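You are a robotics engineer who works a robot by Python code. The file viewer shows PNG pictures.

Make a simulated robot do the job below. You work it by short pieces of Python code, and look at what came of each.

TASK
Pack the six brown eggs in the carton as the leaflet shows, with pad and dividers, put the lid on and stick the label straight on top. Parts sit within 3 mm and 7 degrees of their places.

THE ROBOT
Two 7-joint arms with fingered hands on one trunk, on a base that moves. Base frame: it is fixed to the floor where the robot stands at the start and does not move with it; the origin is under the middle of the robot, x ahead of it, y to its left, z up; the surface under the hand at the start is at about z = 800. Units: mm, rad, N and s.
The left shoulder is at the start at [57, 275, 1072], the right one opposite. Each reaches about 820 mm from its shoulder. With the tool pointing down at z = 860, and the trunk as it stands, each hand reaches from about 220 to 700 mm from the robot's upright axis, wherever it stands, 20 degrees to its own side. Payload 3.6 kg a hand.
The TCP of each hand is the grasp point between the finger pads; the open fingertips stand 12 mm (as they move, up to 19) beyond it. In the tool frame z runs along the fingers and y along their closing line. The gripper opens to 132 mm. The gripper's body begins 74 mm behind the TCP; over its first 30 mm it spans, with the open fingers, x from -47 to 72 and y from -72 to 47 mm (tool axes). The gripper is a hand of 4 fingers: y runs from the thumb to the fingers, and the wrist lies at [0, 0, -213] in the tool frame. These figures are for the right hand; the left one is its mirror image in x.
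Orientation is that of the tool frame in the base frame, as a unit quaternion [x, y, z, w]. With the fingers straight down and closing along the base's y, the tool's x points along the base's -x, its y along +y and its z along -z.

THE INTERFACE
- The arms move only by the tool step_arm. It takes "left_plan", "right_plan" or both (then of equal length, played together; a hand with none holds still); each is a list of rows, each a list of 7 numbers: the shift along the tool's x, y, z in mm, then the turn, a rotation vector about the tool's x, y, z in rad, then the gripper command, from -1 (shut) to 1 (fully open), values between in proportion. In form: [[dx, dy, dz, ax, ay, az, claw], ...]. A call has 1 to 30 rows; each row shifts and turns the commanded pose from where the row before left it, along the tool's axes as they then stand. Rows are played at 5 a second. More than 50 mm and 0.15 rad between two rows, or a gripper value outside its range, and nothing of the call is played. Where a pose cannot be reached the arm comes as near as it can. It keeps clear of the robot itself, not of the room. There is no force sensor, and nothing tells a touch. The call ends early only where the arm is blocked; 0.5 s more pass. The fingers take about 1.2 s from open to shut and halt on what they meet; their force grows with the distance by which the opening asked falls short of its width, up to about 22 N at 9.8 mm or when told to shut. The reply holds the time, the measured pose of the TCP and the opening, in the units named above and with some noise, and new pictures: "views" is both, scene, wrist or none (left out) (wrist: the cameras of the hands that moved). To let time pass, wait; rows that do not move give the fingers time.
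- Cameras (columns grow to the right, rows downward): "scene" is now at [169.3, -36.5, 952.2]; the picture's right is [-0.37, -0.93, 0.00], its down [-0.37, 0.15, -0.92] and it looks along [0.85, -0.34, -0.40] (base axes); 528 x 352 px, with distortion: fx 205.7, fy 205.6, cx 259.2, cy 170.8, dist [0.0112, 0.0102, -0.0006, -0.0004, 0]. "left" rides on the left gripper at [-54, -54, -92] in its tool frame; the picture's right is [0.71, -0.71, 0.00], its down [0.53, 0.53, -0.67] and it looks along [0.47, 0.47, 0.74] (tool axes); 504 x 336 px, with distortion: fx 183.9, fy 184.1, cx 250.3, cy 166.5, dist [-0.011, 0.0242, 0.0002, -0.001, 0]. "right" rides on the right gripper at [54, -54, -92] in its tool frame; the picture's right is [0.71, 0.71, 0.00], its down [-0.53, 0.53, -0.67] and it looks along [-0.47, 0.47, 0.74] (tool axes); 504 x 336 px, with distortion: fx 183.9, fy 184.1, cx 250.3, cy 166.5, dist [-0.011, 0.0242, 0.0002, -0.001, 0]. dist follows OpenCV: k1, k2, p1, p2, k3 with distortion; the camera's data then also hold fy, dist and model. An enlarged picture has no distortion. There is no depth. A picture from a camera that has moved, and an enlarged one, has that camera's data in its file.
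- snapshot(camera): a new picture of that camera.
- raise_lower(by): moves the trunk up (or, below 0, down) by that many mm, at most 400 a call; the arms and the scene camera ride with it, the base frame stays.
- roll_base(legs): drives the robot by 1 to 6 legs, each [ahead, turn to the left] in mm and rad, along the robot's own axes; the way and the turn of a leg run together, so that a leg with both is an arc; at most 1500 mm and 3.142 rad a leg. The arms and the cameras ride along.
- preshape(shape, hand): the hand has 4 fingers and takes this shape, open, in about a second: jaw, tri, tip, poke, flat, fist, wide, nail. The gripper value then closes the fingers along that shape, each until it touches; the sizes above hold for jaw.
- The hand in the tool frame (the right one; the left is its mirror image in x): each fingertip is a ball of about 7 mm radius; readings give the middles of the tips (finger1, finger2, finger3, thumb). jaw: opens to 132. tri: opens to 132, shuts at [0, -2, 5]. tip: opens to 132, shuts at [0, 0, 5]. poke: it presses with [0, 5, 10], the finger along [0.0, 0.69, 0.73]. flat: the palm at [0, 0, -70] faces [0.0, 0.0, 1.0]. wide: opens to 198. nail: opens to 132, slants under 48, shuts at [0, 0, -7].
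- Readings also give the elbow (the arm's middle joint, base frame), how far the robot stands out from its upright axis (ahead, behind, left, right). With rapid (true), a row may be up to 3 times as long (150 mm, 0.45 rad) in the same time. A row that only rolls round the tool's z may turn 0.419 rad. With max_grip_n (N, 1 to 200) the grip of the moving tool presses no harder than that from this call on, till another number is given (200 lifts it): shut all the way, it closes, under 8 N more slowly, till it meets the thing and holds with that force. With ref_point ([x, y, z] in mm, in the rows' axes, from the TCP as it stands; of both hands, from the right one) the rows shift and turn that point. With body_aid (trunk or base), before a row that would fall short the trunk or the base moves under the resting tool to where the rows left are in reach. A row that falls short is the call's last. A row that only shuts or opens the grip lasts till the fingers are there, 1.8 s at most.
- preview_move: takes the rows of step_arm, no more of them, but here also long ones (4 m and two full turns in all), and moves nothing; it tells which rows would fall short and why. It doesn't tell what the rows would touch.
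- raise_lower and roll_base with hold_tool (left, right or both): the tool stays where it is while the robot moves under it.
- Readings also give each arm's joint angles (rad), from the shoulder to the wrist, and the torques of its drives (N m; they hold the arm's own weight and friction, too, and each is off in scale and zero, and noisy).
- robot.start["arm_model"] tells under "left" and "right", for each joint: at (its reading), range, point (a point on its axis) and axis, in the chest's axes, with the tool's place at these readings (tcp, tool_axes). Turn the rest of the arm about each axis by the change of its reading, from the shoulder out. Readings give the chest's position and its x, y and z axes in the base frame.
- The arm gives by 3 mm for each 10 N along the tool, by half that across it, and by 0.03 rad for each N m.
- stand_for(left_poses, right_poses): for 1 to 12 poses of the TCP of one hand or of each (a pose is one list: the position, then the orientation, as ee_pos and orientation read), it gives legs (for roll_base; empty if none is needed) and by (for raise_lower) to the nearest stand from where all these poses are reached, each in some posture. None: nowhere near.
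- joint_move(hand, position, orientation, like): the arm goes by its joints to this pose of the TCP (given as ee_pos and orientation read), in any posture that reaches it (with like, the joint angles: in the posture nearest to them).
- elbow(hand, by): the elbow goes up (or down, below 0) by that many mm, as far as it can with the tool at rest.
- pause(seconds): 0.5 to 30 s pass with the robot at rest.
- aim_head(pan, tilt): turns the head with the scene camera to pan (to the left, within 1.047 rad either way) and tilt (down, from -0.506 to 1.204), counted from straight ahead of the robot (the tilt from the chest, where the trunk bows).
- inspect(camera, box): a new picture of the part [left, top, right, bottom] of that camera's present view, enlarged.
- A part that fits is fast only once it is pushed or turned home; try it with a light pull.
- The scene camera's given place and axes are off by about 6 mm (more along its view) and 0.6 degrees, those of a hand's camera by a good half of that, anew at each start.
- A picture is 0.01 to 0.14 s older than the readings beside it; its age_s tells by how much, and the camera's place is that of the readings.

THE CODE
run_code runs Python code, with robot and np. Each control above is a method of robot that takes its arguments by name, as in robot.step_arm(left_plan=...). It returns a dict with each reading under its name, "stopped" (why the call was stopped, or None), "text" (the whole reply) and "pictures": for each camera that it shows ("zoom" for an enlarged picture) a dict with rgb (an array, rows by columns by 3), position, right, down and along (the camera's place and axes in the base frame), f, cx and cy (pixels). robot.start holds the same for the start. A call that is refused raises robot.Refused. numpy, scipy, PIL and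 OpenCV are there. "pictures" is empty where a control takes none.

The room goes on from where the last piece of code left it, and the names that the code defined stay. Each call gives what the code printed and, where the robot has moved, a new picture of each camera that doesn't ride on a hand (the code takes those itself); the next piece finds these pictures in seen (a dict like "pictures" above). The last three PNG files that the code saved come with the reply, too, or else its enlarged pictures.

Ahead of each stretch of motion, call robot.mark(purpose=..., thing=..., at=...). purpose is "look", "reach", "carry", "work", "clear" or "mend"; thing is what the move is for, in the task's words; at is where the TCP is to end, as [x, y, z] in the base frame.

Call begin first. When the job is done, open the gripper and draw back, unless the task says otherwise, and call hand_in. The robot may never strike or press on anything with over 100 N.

Request:
begin()

```text
The code runs in /workdir/runs/start0.
t: 0.0
left_ee_pos: [418.2, -25.7, 1033.0]
left_orientation: [0.0, 1.0, 0.0, -0.002]
left_finger_gap: 131.8
left_shape: jaw
left_fingertips: [[-72.4, 0.1, 5.0], [-0.5, 72.8, 4.8], [72.8, -0.4, 5.3], [0.0, -72.6, 4.5]]
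left_joint angles: [1.918, 0.401, -1.065, 1.377, -1.326, 1.836, -0.126]
left_joint torques: [13.08, 6.08, 4.94, -1.22, 0.0, -0.16, 0.16]
left_elbow: [354.6, 243.1, 1166.6]
right_ee_pos: [431.0, -387.3, 1049.8]
right_orientation: [0.0, 1.0, 0.0, -0.001]
right_finger_gap: 132.0
right_shape: jaw
right_fingertips: [[72.1, -0.2, 4.5], [0.2, 72.3, 5.7], [-71.9, -0.4, 5.1], [-1.0, -73.0, 5.5]]
right_joint angles: [1.457, 1.426, -0.782, 1.716, 1.852, -2.011, -0.848]
right_joint torques: [9.58, 3.74, 5.57, -0.11, 0.04, -0.04, -0.05]
right_elbow: [217.3, -539.0, 1136.7]
trunk travel left (down, up): [-325.0, 351.0]
robot x, y, heading: [0.9, 1.1, 0.003]
stands out: [510.0, 258.0, 341.0, 605.0]
chest position: [17.4, 0.7, 1048.7]
chest axes: [[0.9969, 0.0001, -0.0788], [0.0, 1.0, 0.0001], [0.0788, 0.0, 0.9969]]
head pan, tilt: [-0.38, 0.408]
at 0 s; pictures: scene
```

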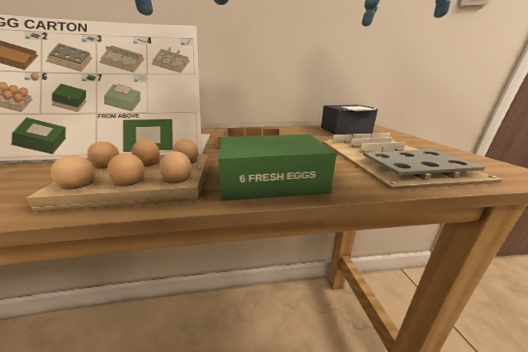

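```python
from PIL import Image
import json
print({k:(v if k not in('pictures',) else list(v.keys())) for k,v in robot.start.items()})
def save(p,name,s=1):
    im=Image.fromarray(np.asarray(p['rgb']).astype('uint8'))
    if s!=1: im=im.resize((int(im.width*s),int(im.height*s)),Image.LANCZOS)
    im.save(name)
r=robot.inspect(camera='scene',box=[0,10,210,170]); save(r['pictures']['zoom'],'a.png')
print({k:v for k,v in r['pictures']['zoom'].items() if k!='rgb'}, r['pictures']['zoom']['rgb'].shape)
r=robot.inspect(camera='scene',box=[310,90,510,210]); save(r['pictures']['zoom'],'b.png')
r=robot.inspect(camera='scene',box=[190,100,350,210]); save(r['pictures']['zoom'],'c.png')
```

```text
{'stopped': None, 'text': 't: 0.0\nleft_ee_pos: [418.2, -25.7, 1033.0]\nleft_orientation: [0.0, 1.0, 0.0, -0.002]\nleft_finger_gap: 131.8\nleft_shape: jaw\nleft_fingertips: [[-72.4, 0.1, 5.0], [-0.5, 72.8, 4.8], [72.8, -0.4, 5.3], [0.0, -72.6, 4.5]]\nleft_joint angles: [1.918, 0.401, -1.065, 1.377, -1.326, 1.836, -0.126]\nleft_joint torques: [13.08, 6.08, 4.94, -1.22, 0.0, -0.16, 0.16]\nleft_elbow: [354.6, 243.1, 1166.6]\nright_ee_pos: [431.0, -387.3, 1049.8]\nright_orientation: [0.0, 1.0, 0.0, -0.001]\nright_finger_gap: 132.0\nright_shape: jaw\nright_fingertips: [[72.1, -0.2, 4.5], [0.2, 72.3, 5.7], [-71.9, -0.4, 5.1], [-1.0, -73.0, 5.5]]\nright_joint angles: [1.457, 1.426, -0.782, 1.716, 1.852, -2.011, -0.848]\nright_joint torques: [9.58, 3.74, 5.57, -0.11, 0.04, -0.04, -0.05]\nright_elbow: [217.3, -539.0, 1136.7]\ntrunk travel left (down, up): [-325.0, 351.0]\nrobot x, y, heading: [0.9, 1.1, 0.003]\nstands out: [510.0, 258.0, 341.0, 605.0]\nchest position: [17.4, 0.7, 1048.7]\nchest axes: [[0.9969, 0.0001, -0.0788], [0.0, 1.0, 0.0001], [0.0788, 0.0, 0.9969]]\nhead pan, tilt: [-0.38, 0.408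]', 't': 0.0, 'left_ee_pos': [418.2, -25.7, 1033.0], 'left_orientation': [0.0, 1.0, 0.0, -0.002], 'left_finger_gap': 131.8, 'left_shape': 'jaw', 'left_fingertips': [[-72.4, 0.1, 5.0], [-0.5, 72.8, 4.8], [72.8, -0.4, 5.3], [0.0, -72.6, 4.5]], 'left_joint angles': [1.918, 0.401, -1.065, 1.377, -1.326, 1.836, -0.126], 'left_joint torques': [13.08, 6.08, 4.94, -1.22, 0.0, -0.16, 0.16], 'left_elbow': [354.6, 243.1, 1166.6], 'right_ee_pos': [431.0, -387.3, 1049.8], 'right_orientation': [0.0, 1.0, 0.0, -0.001], 'right_finger_gap': 132.0, 'right_shape': 'jaw', 'right_fingertips': [[72.1, -0.2, 4.5], [0.2, 72.3, 5.7], [-71.9, -0.4, 5.1], [-1.0, -73.0, 5.5]], 'right_joint angles': [1.457, 1.426, -0.782, 1.716, 1.852, -2.011, -0.848], 'right_joint torques': [9.58, 3.74, 5.57, -0.11, 0.04, -0.04, -0.05], 'right_elbow': [217.3, -539.0, 1136.7], 'trunk travel left (down, up)': [-325.0, 351.0], 'robot x, y, heading': [0.9, 1.1, 0.003], 'stands out': [510.0, 258.0, 341.0, 605.0], 'chest position': [17.4, 0.7, 1048.7], 'chest axes': [[0.9969, 0.0001, -0.0788], [0.0, 1.0, 0.0001], [0.0788, 0.0, 0.9969]], 'head pan, tilt': [-0.38, 0.408], 'pictures': ['scene', 'right', 'left'], 'arm_model': {'left': {'at': [1.91829, 0.4016, -1.06465, 1.37741, -1.32628, 1.83661, -0.12514], 'range': [[-1.15192, 2.96706], [-0.40143, 2.56563], [-2.56563, 2.56563], [0.03491, 2.51327], [-2.86234, 2.86234], [-2.00713, 2.00713], [-3.00197, 3.00197]], 'point': [[18.9, 214.6, 1.4], [37.8, 274.7, 27.2], [125.3, 274.4, 60.4], [327.1, 245.3, 143.8], [363.5, 162.4, 177.8], [382.9, -25.1, 231.0], [387.3, -25.1, 176.1]], 'axis': [[0.0003, -0.9554, -0.2955], [-0.3414, -0.2778, 0.8979], [-0.9351, 0.0033, -0.3545], [0.3449, -0.2227, -0.9118], [-0.0993, 0.9573, -0.2714], [0.9891, 0.1248, 0.0781], [-0.0788, 0.0, 0.9969]], 'slides':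 [False, False, False, False, False, False, False], 'tcp': [399.7, -25.1, 18.7], 'tool_axes': [[-0.9969, 0.0001, -0.0788], [0.0001, 1.0, 0.0], [0.0788, 0.0, -0.9969]]}, 'right': {'at': [1.45718, 1.42663, -0.78191, 1.71548, 1.85127, -2.01114, -0.84893], 'range': [[-1.15192, 2.96706], [-0.40143, 2.56563], [-2.56563, 2.56563], [0.03491, 2.51327], [-2.86234, 2.86234], [-2.00713, 2.00713], [-3.00197, 3.00197]], 'point': [[18.9, -214.5, 1.4], [38.8, -277.3, 18.5], [78.8, -359.4, 39.2], [192.7, -537.0, 102.4], [267.3, -505.2, 155.0], [393.3, -388.2, 248.7], [397.6, -388.2, 193.9]], 'axis': [[-0.0003, -0.9553, 0.2956], [-0.1125, -0.2937, -0.9493], [0.4267, -0.877, 0.2207], [-0.5574, -0.0628, 0.8279], [0.6432, 0.5978, 0.4784], [0.6587, -0.7506, 0.0522], [0.0788, -0.0001, -0.9969]], 'slides': [False, False, False, False, False, False, False], 'tcp': [410.1, -388.2, 36.5], 'tool_axes': [[-0.9969, 0.0, -0.0788], [0.0, 1.0, -0.0001], [0.0788, -0.0001, -0.9969]]}}}
{'position': array([169.3, -36.5, 952.2]), 'right': array([-3.718e-01, -9.283e-01,  3.000e-04]), 'down': array([-0.3696,  0.1477, -0.9174]), 'along': array([ 0.8516, -0.3412, -0.398 ]), 'f': 460.6, 'cx': 597.3, 'cy': 355.3, 'age_s': 0.09} (354, 528, 3)
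at 0 s; pictures: a.png, b.png, c.png
```

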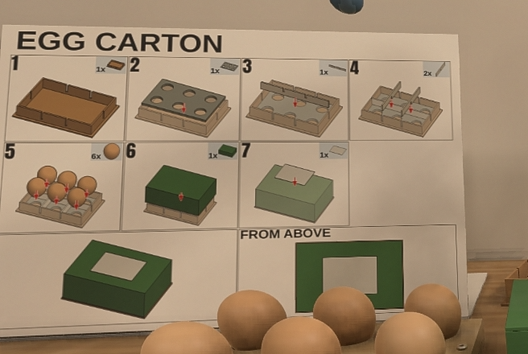

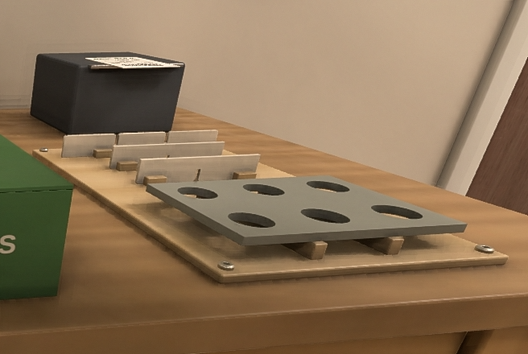

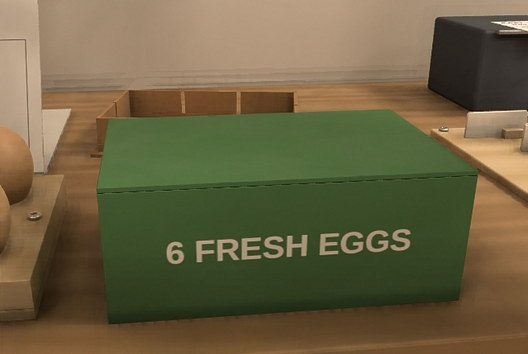

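```python
for c in ['left','right']:
    r=robot.snapshot(camera=c); p=r['pictures'][c]; save(p,c+'.png',2)
    print({k:v for k,v in p.items() if k!='rgb'})
def zoom(cam,box):
    return robot.inspect(camera=cam,box=list(box))['pictures']['zoom']
def sheet(ps,name,cols=2):
    ims=[np.asarray(p['rgb'] if isinstance(p,dict) else p) for p in ps]
    h=max(i.shape[0] for i in ims); w=max(i.shape[1] for i in ims)
    rows=(len(ims)+cols-1)//cols
    out=np.zeros((rows*h,cols*w,3),'uint8')
    for k,i in enumerate(ims):
        out[(k//cols)*h:(k//cols)*h+i.shape[0],(k%cols)*w:(k%cols)*w+i.shape[1]]=i
    Image.fromarray(out).save(name)
sheet([zoom('scene',b) for b in [[0,30,70,76],[40,30,110,76],[90,30,160,76],[135,30,205,76],[0,70,70,116],[45,70,115,116]]],'a.png')
```

```text
{'position': array([ 472.9,  -78.5, 1125.9]), 'right': array([-0.7072, -0.7069,  0.0012]), 'down': array([-0.5252,  0.5266,  0.6685]), 'along': array([-0.4732,  0.4722, -0.7438]), 'f': 183.9, 'cx': 250.3, 'cy': 166.5, 'fy': 184.1, 'dist': array([-0.011 ,  0.0242,  0.0002, -0.001 ,  0.    ]), 'model': 'radial', 'age_s': 0.11}
{'position': array([ 374.7, -441.6, 1141.7]), 'right': array([-7.065e-01,  7.077e-01,  7.000e-04]), 'down': array([0.5261, 0.5247, 0.6693]), 'along': array([ 0.4731,  0.4732, -0.7431]), 'f': 183.9, 'cx': 250.3, 'cy': 166.5, 'fy': 184.1, 'dist': array([-0.011 ,  0.0242,  0.0002, -0.001 ,  0.    ]), 'model': 'radial', 'age_s': 0.084}
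at 0 s; pictures: left.png, right.png, a.png
```

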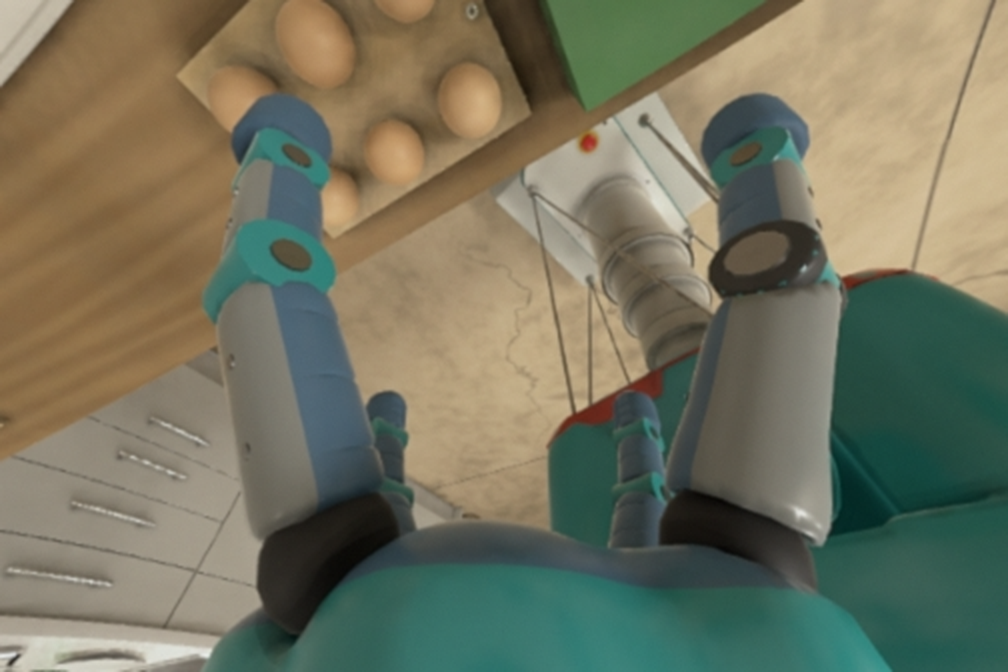

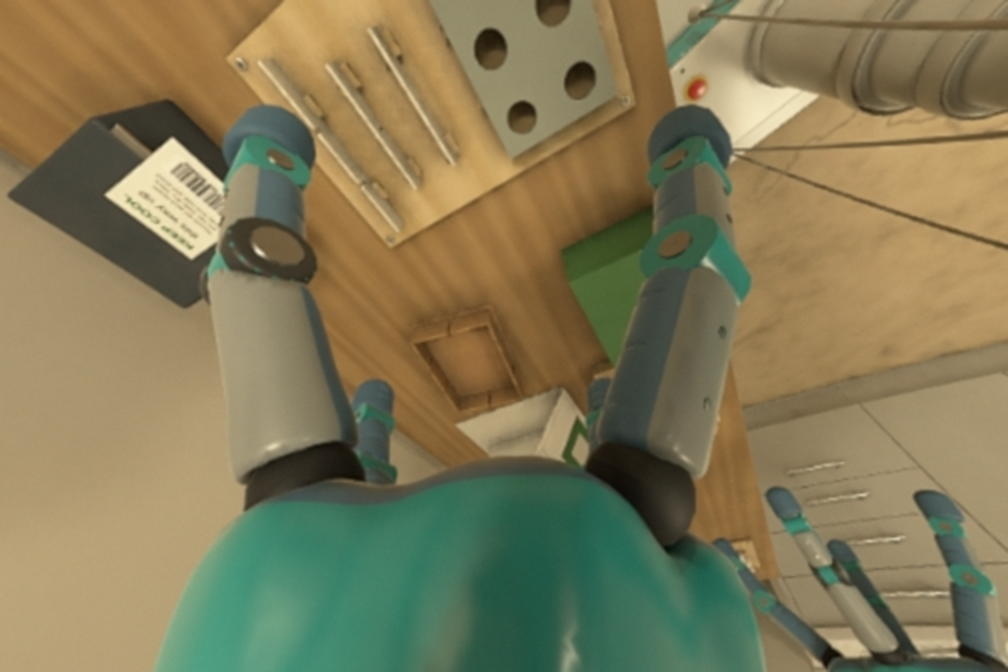

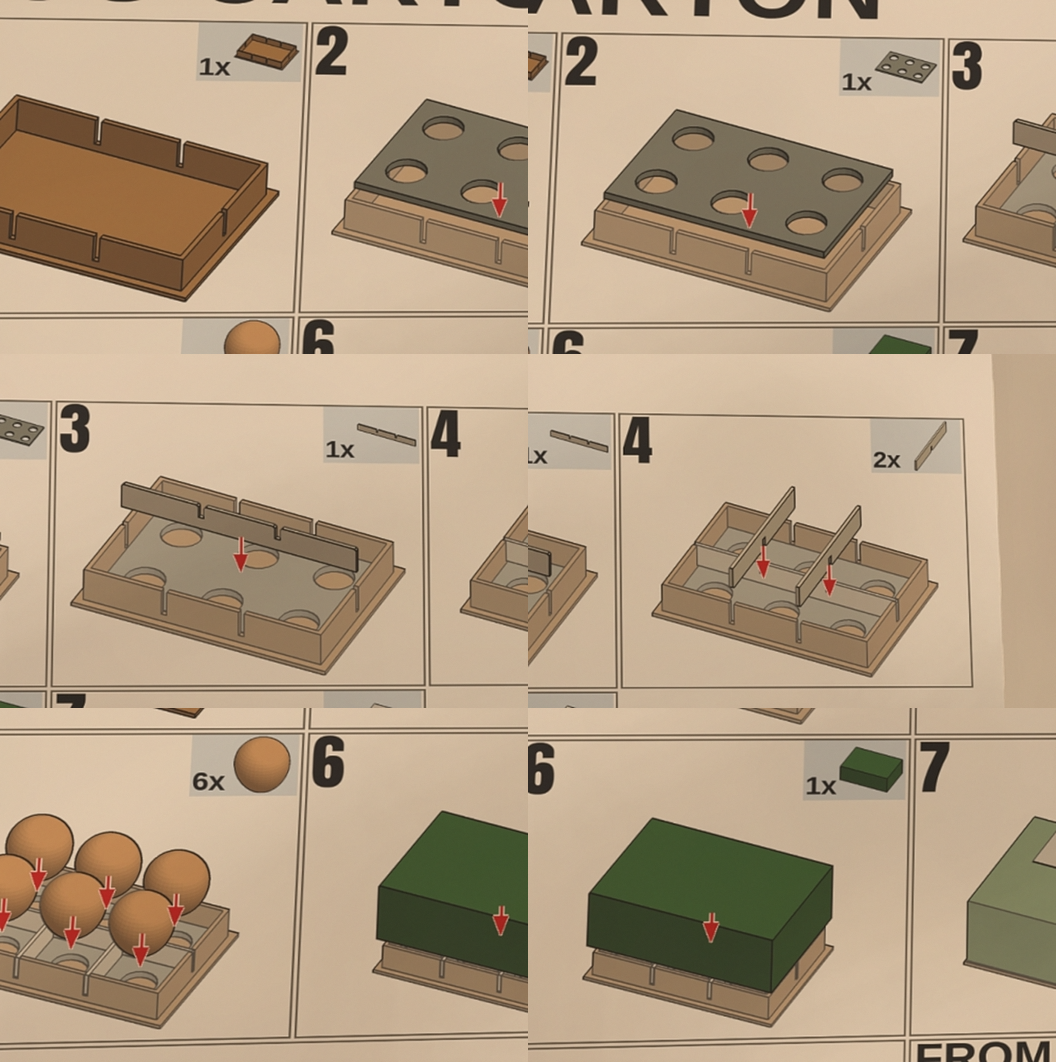

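```python
import cv2
from scipy.spatial.transform import Rotation as Rot
np.set_printoptions(precision=3,suppress=True,linewidth=160)
def Kof(p):
    return np.array([[p['f'],0,p['cx']],[0,p.get('fy',p['f']),p['cy']],[0,0,1.]]), np.array(p.get('dist',[0,0,0,0,0]),float)
def Rof(p):
    return np.array([p['right'],p['down'],p['along']],float)
def ray(p,uv):
    K,d=Kof(p); uv=np.array(uv,float).reshape(-1,1,2)
    n=cv2.undistortPoints(uv,K,d).reshape(-1,2)
    v=np.c_[n,np.ones(len(n))]@Rof(p)
    return v/np.linalg.norm(v,axis=1,keepdims=True)
def onz(p,uv,z):
    v=ray(p,uv); o=np.array(p['position'],float)
    return (o+v*((z-o[2])/v[:,2:3])).squeeze()
def proj(p,X):
    K,d=Kof(p); X=np.array(X,float).reshape(-1,3)
    c=(X-p['position'])@Rof(p).T
    uv,_=cv2.projectPoints(c,np.zeros(3),np.zeros(3),K,d)
    return uv.reshape(-1,2).squeeze()
def tri(obs):
    A=np.zeros((3,3));b=np.zeros(3)
    for p,uv in obs:
        v=ray(p,uv)[0];M=np.eye(3)-np.outer(v,v);A+=M;b+=M@np.array(p['position'])
    X=np.linalg.solve(A,b)
    return X,[float(np.linalg.norm(np.cross(X-np.array(p['position']),ray(p,uv)[0]))) for p,uv in obs]
S0=robot.snapshot(camera='scene')['pictures']['scene']
L0=robot.snapshot(camera='left')['pictures']['left']
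R0=robot.snapshot(camera='right')['pictures']['right']
zr=[zoom('right',b) for b in [[190,140,290,220],[100,0,250,130],[200,0,330,90],[0,40,130,160]]]
sheet(zr,'a.png')
for z in zr: print(z['rgb'].shape,z['f'],z['cx'],z['cy'])
zs=[zoom('scene',b) for b in [[210,110,298,168],[310,95,398,153],[320,120,420,186],[350,130,510,200]]]
sheet(zs,'b.png')
for z in zs: print(z['rgb'].shape,z['f'],z['cx'],z['cy'])
sheet([zoom('scene',b) for b in [[90,70,160,116],[115,105,205,165],[0,105,90,165],[20,130,210,220]]],'c.png')
```

```text
(332, 504, 3) 762.3 294.5 109.7
(332, 504, 3) 472.9 444.2 424.9
(332, 504, 3) 687.4 196.5 617.7
(332, 504, 3) 512.8 717.9 349.0
(354, 528, 3) 1234.8 295.0 367.7
(354, 528, 3) 1245.3 -306.7 459.2
(354, 528, 3) 1102.0 -325.1 272.1
(354, 528, 3) 714.6 -314.5 196.9
at 0 s; pictures: a.png, b.png, c.png
```

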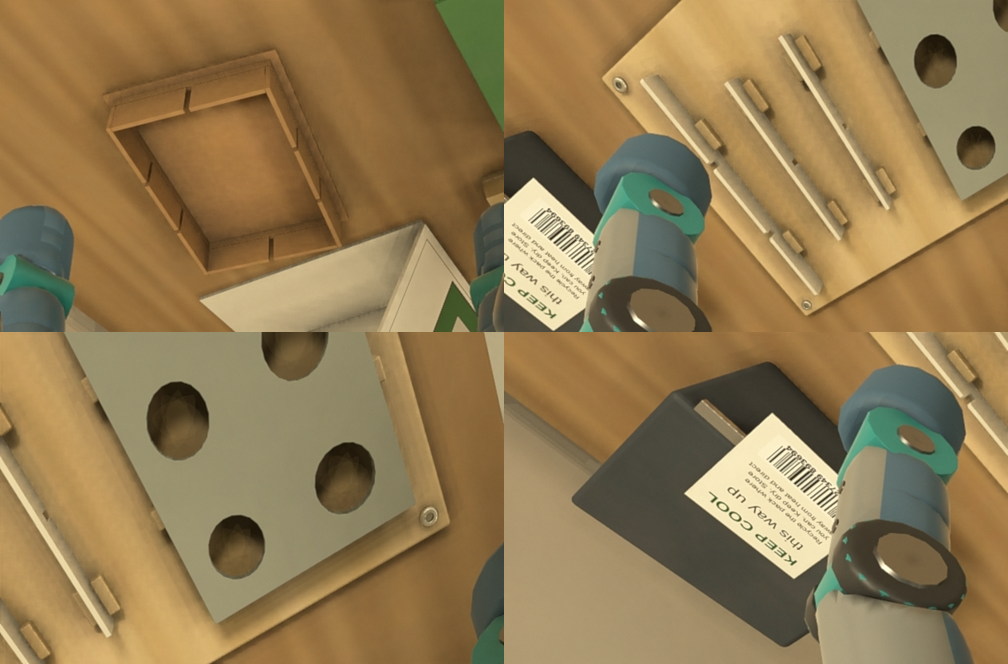

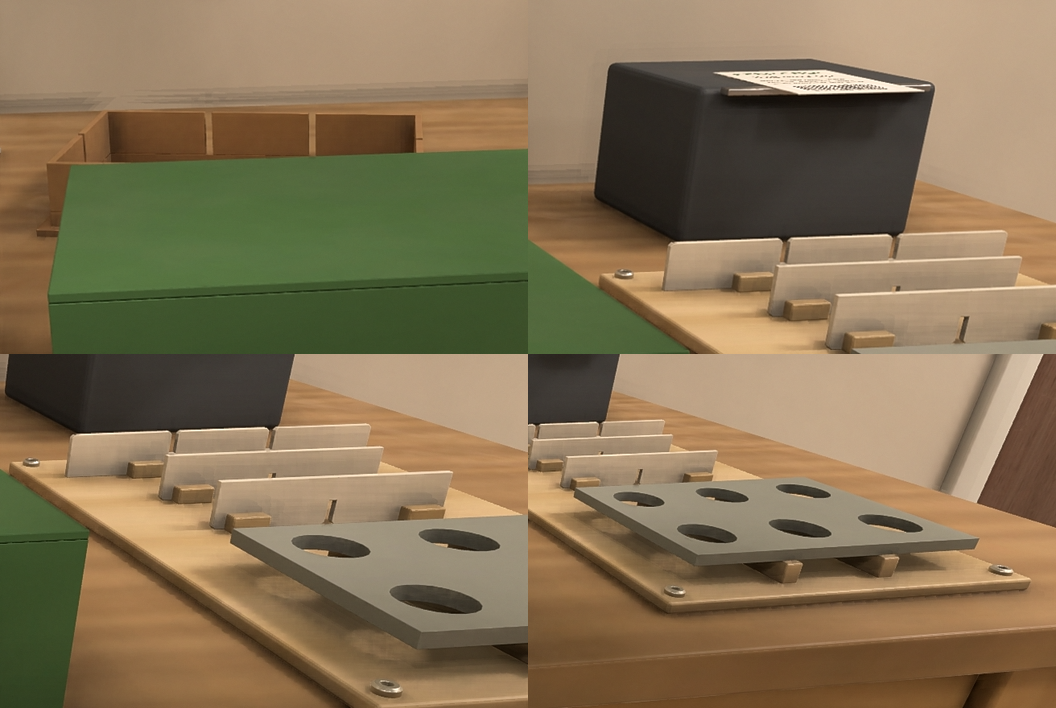

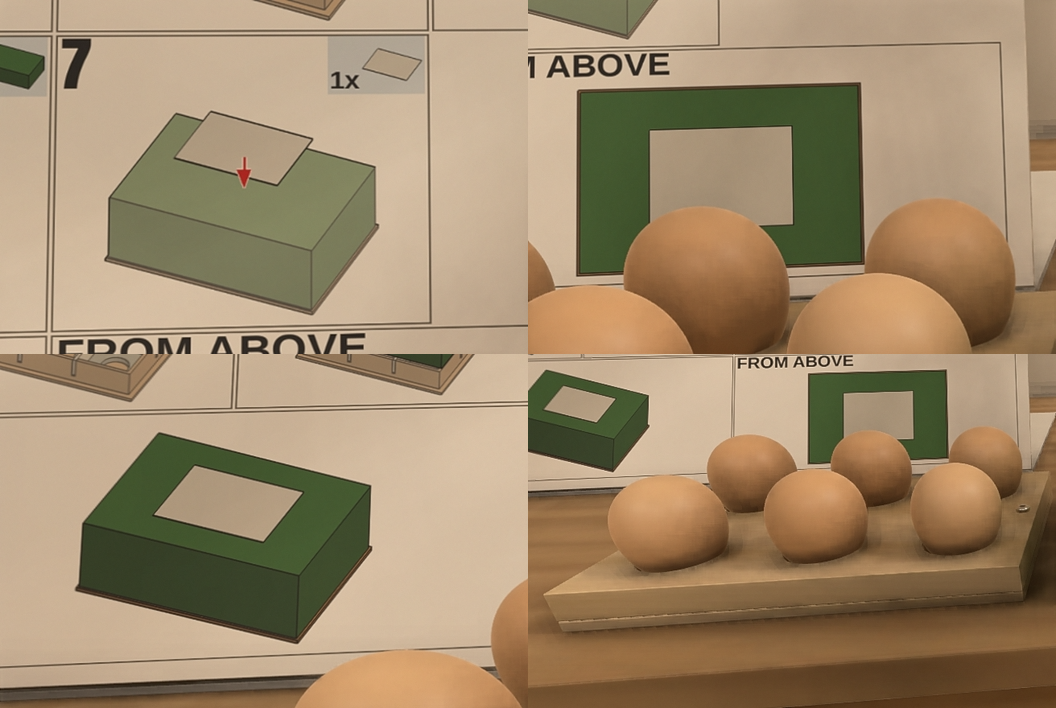

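```python
print('carton nearL',tri([(zr[0],(342,247)),(zs[0],(47,164))]))
print('carton farL',tri([(zr[0],(207,272)),(zs[0],(108,112))]))
print('carton farR',tri([(zr[0],(108,130)),(zs[0],(416,115))]))
print('screw farL',tri([(zr[1],(807-504,304)),(zs[1],(624-528,273))]))
print('screw nearL',tri([(zr[2],(428,516-332)),(zs[2],(387,688-354))]))
print('pad farL',tri([(zr[2],(217,623-332)),(zs[2],(231,530-354))]))
print('pad nearL',tri([(zr[2],(417,503-332)),(zs[2],(420,632-354))]))
print('short1 L',tri([(zr[1],(889-504,208)),(zs[2],(216,481-354))]))
print('short1 R',tri([(zr[1],(783-504,37)),(zs[2],(452,472-354))]))
print('short2 L',tri([(zr[1],(839-504,238)),(zs[2],(164,455-354))]))
print('short2 R',tri([(zr[1],(728-504,82)),(zs[2],(382,447-354))]))
print('long L',tri([(zr[1],(818-504,291)),(zs[2],(69,435-354))]))
print('long R',tri([(zr[1],(644-504,78)),(zs[2],(369,424-354))]))
print('label farR',tri([(zr[3],(684-504,490-332)),(zs[1],(822-528,70))]))
print('label farL',tri([(zr[3],(795-504,578-332)),(zs[1],(714-528,72))]))
print('label nearR',tri([(zr[3],(772-504,413-332)),(zs[1],(915-528,93))]))
print('lid nearL',tri([(L0,(587/2,110/2)),(S0,(219.5,167))]))
```

```text
carton nearL (array([ 643.81 , -126.116,  828.571]), [5.878735918846891, 5.878735918846929])
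carton farL (array([ 729.008, -171.736,  828.694]), [6.150165354199287, 6.150165354199236])
carton farR (array([ 666.332, -300.276,  829.415]), [7.043176884187161, 7.04317688418723])
screw farL (array([ 579.902, -390.83 ,  811.241]), [7.0278022751678, 7.027802275167737])
screw nearL (array([ 350.885, -331.276,  810.838]), [4.292740217517957, 4.292740217517904])
pad farL (array([ 439.89 , -364.859,  824.946]), [5.855186850716477, 5.855186850716578])
pad nearL (array([ 353.065, -342.69 ,  825.41 ]), [4.6553122216090435, 4.655312221609006])
short1 L (array([ 475.629, -394.721,  829.837]), [6.789789493261165, 6.789789493261207])
short1 R (array([ 448.115, -487.997,  832.619]), [5.06566398872977, 5.065663988729665])
short2 L (array([ 513.752, -405.457,  829.494]), [7.185773332232386, 7.185773332232293])
short2 R (array([ 485.77 , -498.287,  832.42 ]), [5.854527284789237, 5.854527284789282])
long L (array([ 556.693, -392.444,  828.428]), [8.502146285178949, 8.502146285178934])
long R (array([ 516.246, -530.204,  832.817]), [6.6586166495254515, 6.6586166495254435])
label farR (array([ 653.29 , -560.937,  879.412]), [8.610699007172409, 8.610699007172405])
label farL (array([ 668.693, -504.49 ,  879.255]), [7.098439543648036, 7.09843954364805])
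label nearR (array([ 579.483, -539.465,  878.718]), [8.084012856806435, 8.084012856806334])
lid nearL (array([398.432, -79.428, 858.291]), [2.277562541733084, 2.2775625417330865])
at 0 s; pictures: none, as the robot has not moved
```

```python
for n,uv in dict(edge1=(0,233),edge2=(260,213),edge3=(520,192)).items(): print(n,onz(S0,uv,803))
print('edge L0',onz(L0,(400,0),803),onz(L0,(265,81),803),onz(L0,(0,229),803))
print('edge R0',onz(R0,(328,0),803),onz(R0,(338,55),803),onz(R0,(385,270),803))
print('leaflet bottom',onz(S0,(0,161),805),onz(S0,(202,152),805))
print('leaflet base corner',onz(zr[0],(200,299),805),onz(zr[0],(420,222),805))
print('far leg foot',onz(S0,(337,288),0))
for a,b in [((470/2,100/2),(175,166)),((394/2,152/2),(126,168)),((316/2,42/2),(146,152)),((244/2,100/2),(102,155))]:
    print('egg',tri([(L0,a),(S0,b)]))
for uv in [(219.5,167),(336,160),(305,135),(222,138)]: print('lid',onz(S0,uv,858))
sheet([zoom('right',[350,220,504,336]),zoom('scene',[110,0,200,60]),zoom('scene',[340,0,470,80]),zoom('left',[80,0,280,130])],'a.png')
```

```text
edge1 [436.837 148.144 803.   ]
edge2 [ 366.349 -116.54   803.   ]
edge3 [ 279.196 -481.523  803.   ]
edge L0 [ 334.085 -212.02   803.   ] [385.447 -26.311 803.   ] [635.317 863.556 803.   ]
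edge R0 [ 300.608 -365.815  803.   ] [ 320.878 -296.058  803.   ] [606.219 735.078 803.   ]
leaflet bottom [712.92  283.761 805.   ] [632.202 -81.886 805.   ]
leaflet base corner [ 778.127 -140.622  805.   ] [601.622 -93.079 805.   ]
far leg foot [ 690.49  -665.794    0.   ]
egg (array([453.266, -29.   , 846.071]), [2.1706979598370424, 2.170697959837015])
egg (array([470.185,  31.966, 845.764]), [1.271271135844198, 1.2712711358442566])
egg (array([536.923,  13.914, 845.452]), [1.5147295425526257, 1.5147295425526257])
egg (array([556.943,  78.053, 841.476]), [2.307455877644993, 2.307455877644927])
lid [399.188 -77.253 858.   ]
lid [ 366.486 -223.644  858.   ]
lid [ 498.521 -263.077  858.   ]
lid [ 534.93  -110.193  858.   ]
at 0 s; pictures: a.png
```

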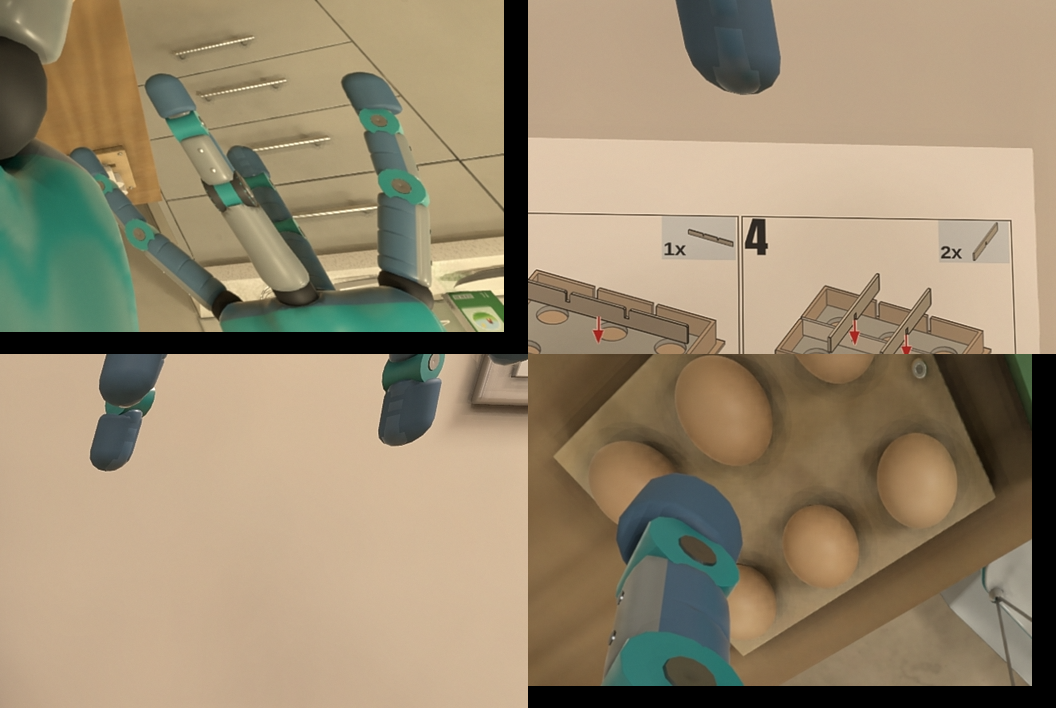

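```python
from scipy.optimize import least_squares
AM=robot.start['arm_model']
def fk(hand,q):
    m=AM[hand]; R=np.eye(3); t=np.zeros(3); pts=[]
    for i in range(7):
        a=np.array(m['axis'][i]); p=np.array(m['point'][i])
        pts.append(R@p+t)
        Ri=Rot.from_rotvec(a/np.linalg.norm(a)*(q[i]-m['at'][i])).as_matrix()
        t=R@(p-Ri@p)+t; R=R@Ri
    return R@np.array(m['tcp'])+t, R@np.array(m['tool_axes']).T, np.array(pts)
def Rdown(yaw):
    # yaw: turn about base z from the start orientation
    return Rot.from_rotvec([0,0,yaw]).as_matrix()@np.diag([-1.,1,-1])
def ik(hand,P,R,cp,cR,q0=None,n=6,seed=0):
    rg=np.array(AM[hand]['range']); Pc=cR.T@(np.array(P)-cp); Rc=cR.T@R
    rs=np.random.RandomState(seed); best=None
    mid=rg.mean(1); hw=(rg[:,1]-rg[:,0])/2
    for k in range(n):
        qi=np.clip(np.array(q0 if q0 is not None else AM[hand]['at'])+(rs.randn(7)*0.4 if k else 0),rg[:,0]+.01,rg[:,1]-.01)
        def f(q):
            p,r,_=fk(hand,q)
            return np.r_[p-Pc,200*Rot.from_matrix(r@Rc.T).as_rotvec(),0.5*((q-mid)/hw)**3]
        s=least_squares(f,qi,bounds=(rg[:,0],rg[:,1]),max_nfev=60)
        e=np.linalg.norm(s.fun[:6]); mg=np.min(np.minimum(s.x-rg[:,0],rg[:,1]-s.x))
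        if best is None or s.cost<best[0]: best=(s.cost,e,mg,s.x)
    return best[1:]
cR=np.array(robot.start['chest axes']).T
for fw,up in [(110,200),(150,200),(150,250)]:
    cp=np.array([17.4+fw,0.7,1048.7+up]); print(fw,up)
    for n,P,y in [('pad',(380,-420,820),1.3),('carton',(690,-180,815),1.1),('carton0',(690,-180,815),-0.45),('eggfar',(557,78,846),0),('eggnear',(453,-29,846),0),('lid',(435,-165,920),0)]:
        e,mg,q=ik('right',P,Rdown(y),cp,cR,n=2); print('  ',n,round(e,1),round(mg,2),q)
```

```text
110 200
   pad 0.0 0.38 [ 0.514  1.506 -1.235  2.133  1.017 -0.925 -1.929]
   carton 0.0 0.7 [ 1.201  0.377 -1.302  0.731  1.358 -1.213 -2.079]
   carton0 0.0 0.7 [ 1.198  0.376 -1.293  0.731  1.349 -1.217 -0.53 ]
   eggfar 0.0 0.37 [ 1.378 -0.03  -1.492  0.904  1.367 -1.259 -0.336]
   eggnear 0.0 0.76 [ 1.321  0.388 -1.636  1.75   1.195 -1.242  0.138]
   lid 0.0 0.29 [ 1.363  0.892 -1.612  2.227  1.234 -1.259  0.099]
150 200
   pad 0.0 0.29 [ 0.338  1.553 -1.142  2.228  0.91  -0.911 -1.872]
   carton 0.0 0.81 [ 1.177  0.526 -1.388  1.074  1.344 -1.193 -1.863]
   carton0 0.0 0.8 [ 1.162  0.523 -1.356  1.074  1.318 -1.21  -0.317]
   eggfar 0.0 0.43 [ 1.377  0.026 -1.541  1.127  1.34  -1.256 -0.155]
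   eggnear 0.0 0.65 [ 1.323  0.374 -1.681  1.868  1.142 -1.253  0.283]
   lid 0.0 0.16 [ 1.363  0.882 -1.66   2.354  1.159 -1.275  0.246]
150 250
   pad 0.0 0.43 [ 0.39   1.434 -1.282  2.085  0.822 -0.846 -1.844]
   carton 0.0 0.81 [ 1.094  0.411 -1.338  0.872  1.278 -1.138 -1.967]
   carton0 0.0 0.81 [ 1.069  0.404 -1.276  0.871  1.225 -1.165 -0.427]
   eggfar 0.0 0.35 [ 1.247 -0.053 -1.51   0.96   1.224 -1.226 -0.249]
   eggnear 0.0 0.74 [ 1.161  0.336 -1.658  1.744  1.019 -1.264  0.195]
   lid 0.0 0.26 [ 1.2    0.834 -1.652  2.256  1.022 -1.286  0.197]
at 0 s; pictures: none, as the robot has not moved
```

```python
LOG=[]
def state(r):
    return {k:v for k,v in r.items() if k not in ('pictures','text')}
robot.mark(purpose='reach',thing='carton, pad and dividers (working stand)',at=[556,-387,1270])
r=robot.raise_lower(by=220); print(r['text']); last=r
def snap(c):
    r=robot.snapshot(camera=c); p=r['pictures'][c]; p['st']=state(r); p['cam']=c; return p
S1=snap('scene'); R1=snap('right'); L1=snap('left')
print(S1['st'].keys())
save(S1,'s.png',2); save(R1,'r.png',2); save(L1,'l.png',2)
```

```text
t: 3.2
left_ee_pos: [417.7, -25.5, 1252.4]
left_orientation: [0.0, 1.0, 0.0, -0.002]
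left_finger_gap: 131.8
left_shape: jaw
left_fingertips: [[-72.4, 0.1, 5.0], [-0.5, 72.8, 4.8], [72.8, -0.4, 5.3], [0.0, -72.6, 4.5]]
left_joint angles: [1.885, 0.382, -1.124, 1.3, -1.295, 1.801, -0.199]
left_joint torques: [14.05, 5.47, 5.85, -1.36, 0.09, -0.19, 0.13]
left_elbow: [333.8, 242.7, 1397.0]
right_ee_pos: [430.1, -388.6, 1268.4]
right_orientation: [0.0, 1.0, 0.0, -0.001]
right_finger_gap: 132.0
right_shape: jaw
right_fingertips: [[72.1, -0.2, 4.5], [0.2, 72.3, 5.7], [-71.9, -0.4, 5.1], [-1.0, -73.0, 5.5]]
right_joint angles: [1.419, 1.363, -0.817, 1.648, 1.817, -2.018, -0.881]
right_joint torques: [10.98, 3.16, 5.75, -0.11, 0.1, -0.09, -0.05]
right_elbow: [212.9, -531.3, 1354.9]
trunk travel left (down, up): [-545.0, 131.0]
robot x, y, heading: [0.9, 1.1, 0.003]
stands out: [510.0, 258.0, 342.0, 598.0]
chest position: [2.9, 0.0, 1265.0]
chest axes: [[1.0, 0.0001, -0.006], [0.0, 1.0, 0.0001], [0.006, -0.0001, 1.0]]
head pan, tilt: [-0.38, 0.408]
dict_keys(['stopped', 'taken'])
at 3 s; pictures: scene, s.png, r.png, l.png
```

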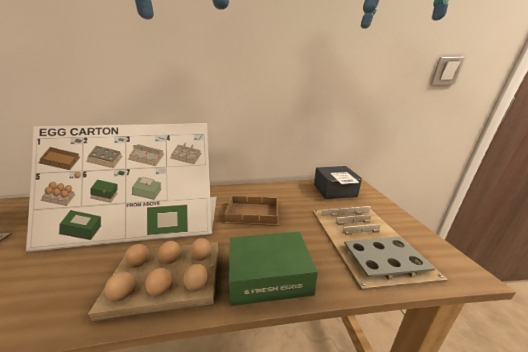

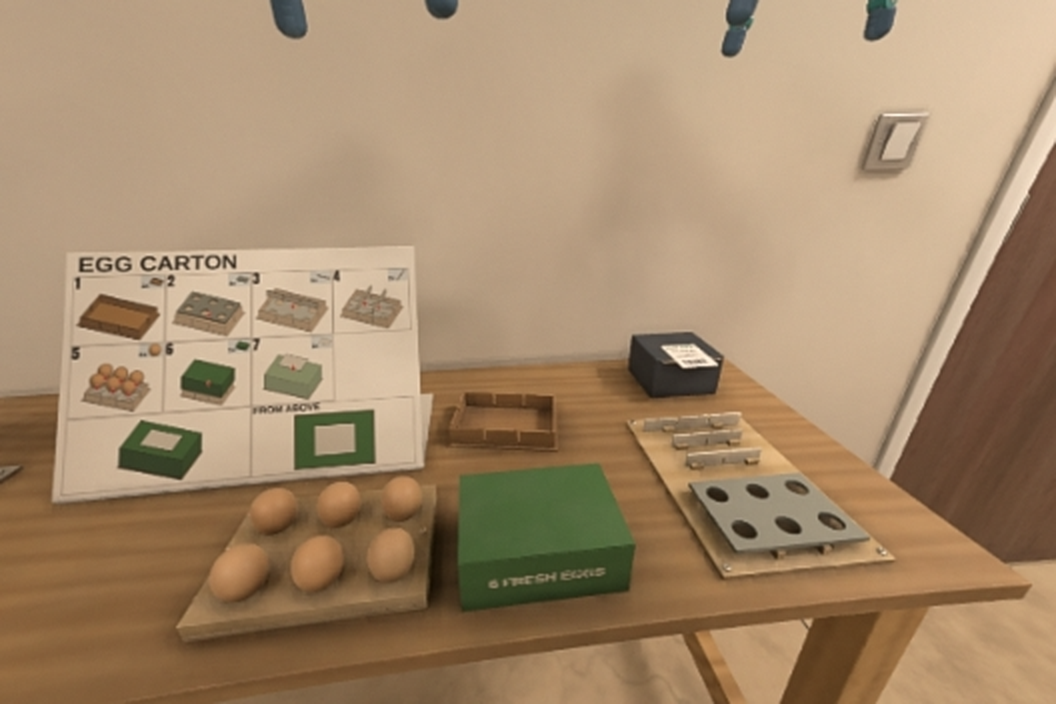

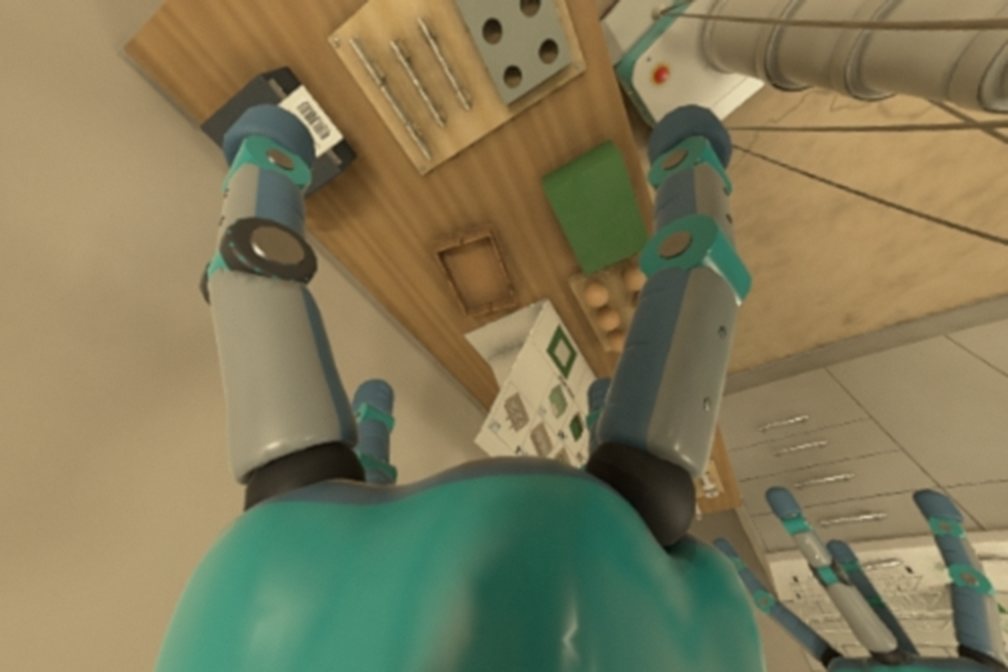

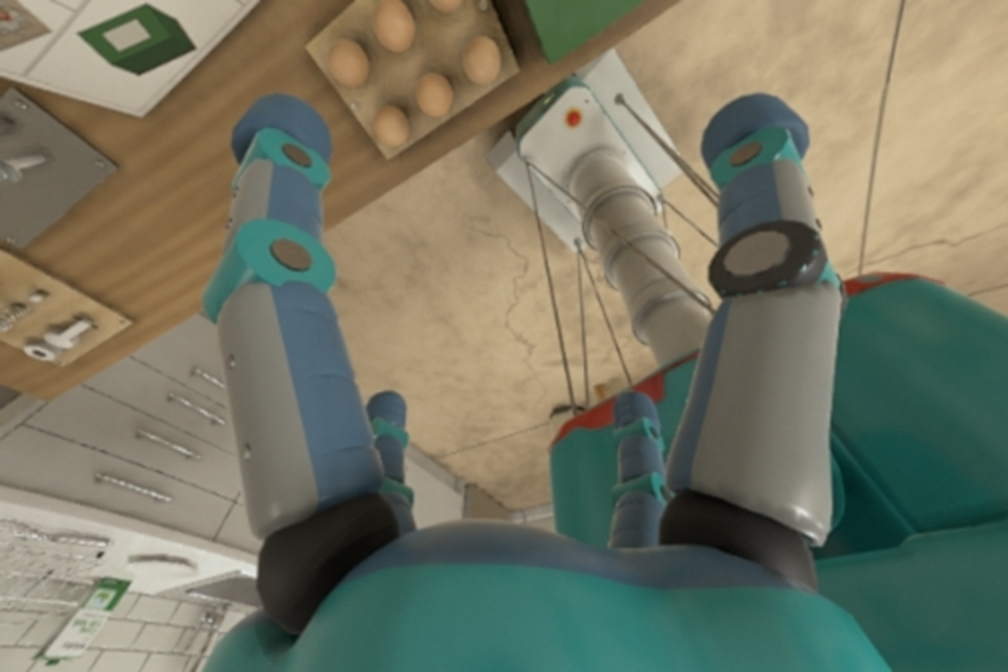

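```python
import time
def mosaic(cam,box,k=5):
    W,H=(528,352) if cam=='scene' else (504,336)
    tw,th=W/k,H/k
    x0,y0,x1,y1=box
    nx=max(1,int(np.ceil((x1-x0-tw)/(tw*0.85)))+1); ny=max(1,int(np.ceil((y1-y0-th)/(th*0.85)))+1)
    xs=np.linspace(x0,max(x0,x1-tw),nx); ys=np.linspace(y0,max(y0,y1-th),ny)
    zs=[zoom(cam,[int(round(x)),int(round(y)),min(W,int(round(x+tw))),min(H,int(round(y+th)))]) for y in ys for x in xs]
    f=(205.7 if cam=='scene' else 183.9)*k
    ext=np.array([[(-z['cx'])/z['f'],(-z['cy'])/z['f'],(z['rgb'].shape[1]-1-z['cx'])/z['f'],(z['rgb'].shape[0]-1-z['cy'])/z['f']] for z in zs])
    a0,b0=ext[:,0].min(),ext[:,1].min(); a1,b1=ext[:,2].max(),ext[:,3].max()
    w,h=int((a1-a0)*f),int((b1-b0)*f); cx,cy=-a0*f,-b0*f
    acc=np.zeros((h,w,3),'float32'); wt=np.zeros((h,w),'float32')
    for z in zs:
        s=f/z['f']; M=np.array([[s,0,cx-s*z['cx']],[0,s,cy-s*z['cy']]])
        hh,ww=z['rgb'].shape[:2]
        m=np.outer(np.minimum(np.arange(hh),np.arange(hh)[::-1]).clip(0,20),np.minimum(np.arange(ww),np.arange(ww)[::-1]).clip(0,20)).astype('float32')
        m=cv2.warpAffine(m,M,(w,h)); acc+=cv2.warpAffine(np.asarray(z['rgb']).astype('float32'),M,(w,h),flags=cv2.INTER_CUBIC,borderMode=cv2.BORDER_REPLICATE)*m[...,None]; wt+=m
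    out=dict(rgb=(acc/np.maximum(wt,1e-6)[...,None]).clip(0,255).astype('uint8'),f=f,cx=cx,cy=cy,cam=cam)
    for key in ['position','right','down','along']: out[key]=np.mean([z[key] for z in zs],0)
    out['spread']=np.std([z['position'] for z in zs],0)
    return out
t0=time.time()
MS1=mosaic('scene',[80,150,460,330]); print(time.time()-t0,MS1['rgb'].shape,MS1['spread'],MS1['position'])
MR1=mosaic('right',[100,0,330,230]); print(time.time()-t0,MR1['rgb'].shape,MR1['spread'])
save(MS1,'s.png'); save(MR1,'r.png')
print(robot.snapshot(camera='scene')['text'])
```

```text
11.422550678253174 (899, 1873, 3) [0. 0. 0.] [ 167.4  -36.5 1174.1]
19.384114503860474 (1145, 1152, 3) [0. 0. 0.]
taken
at 3 s; pictures: s.png, r.png
```

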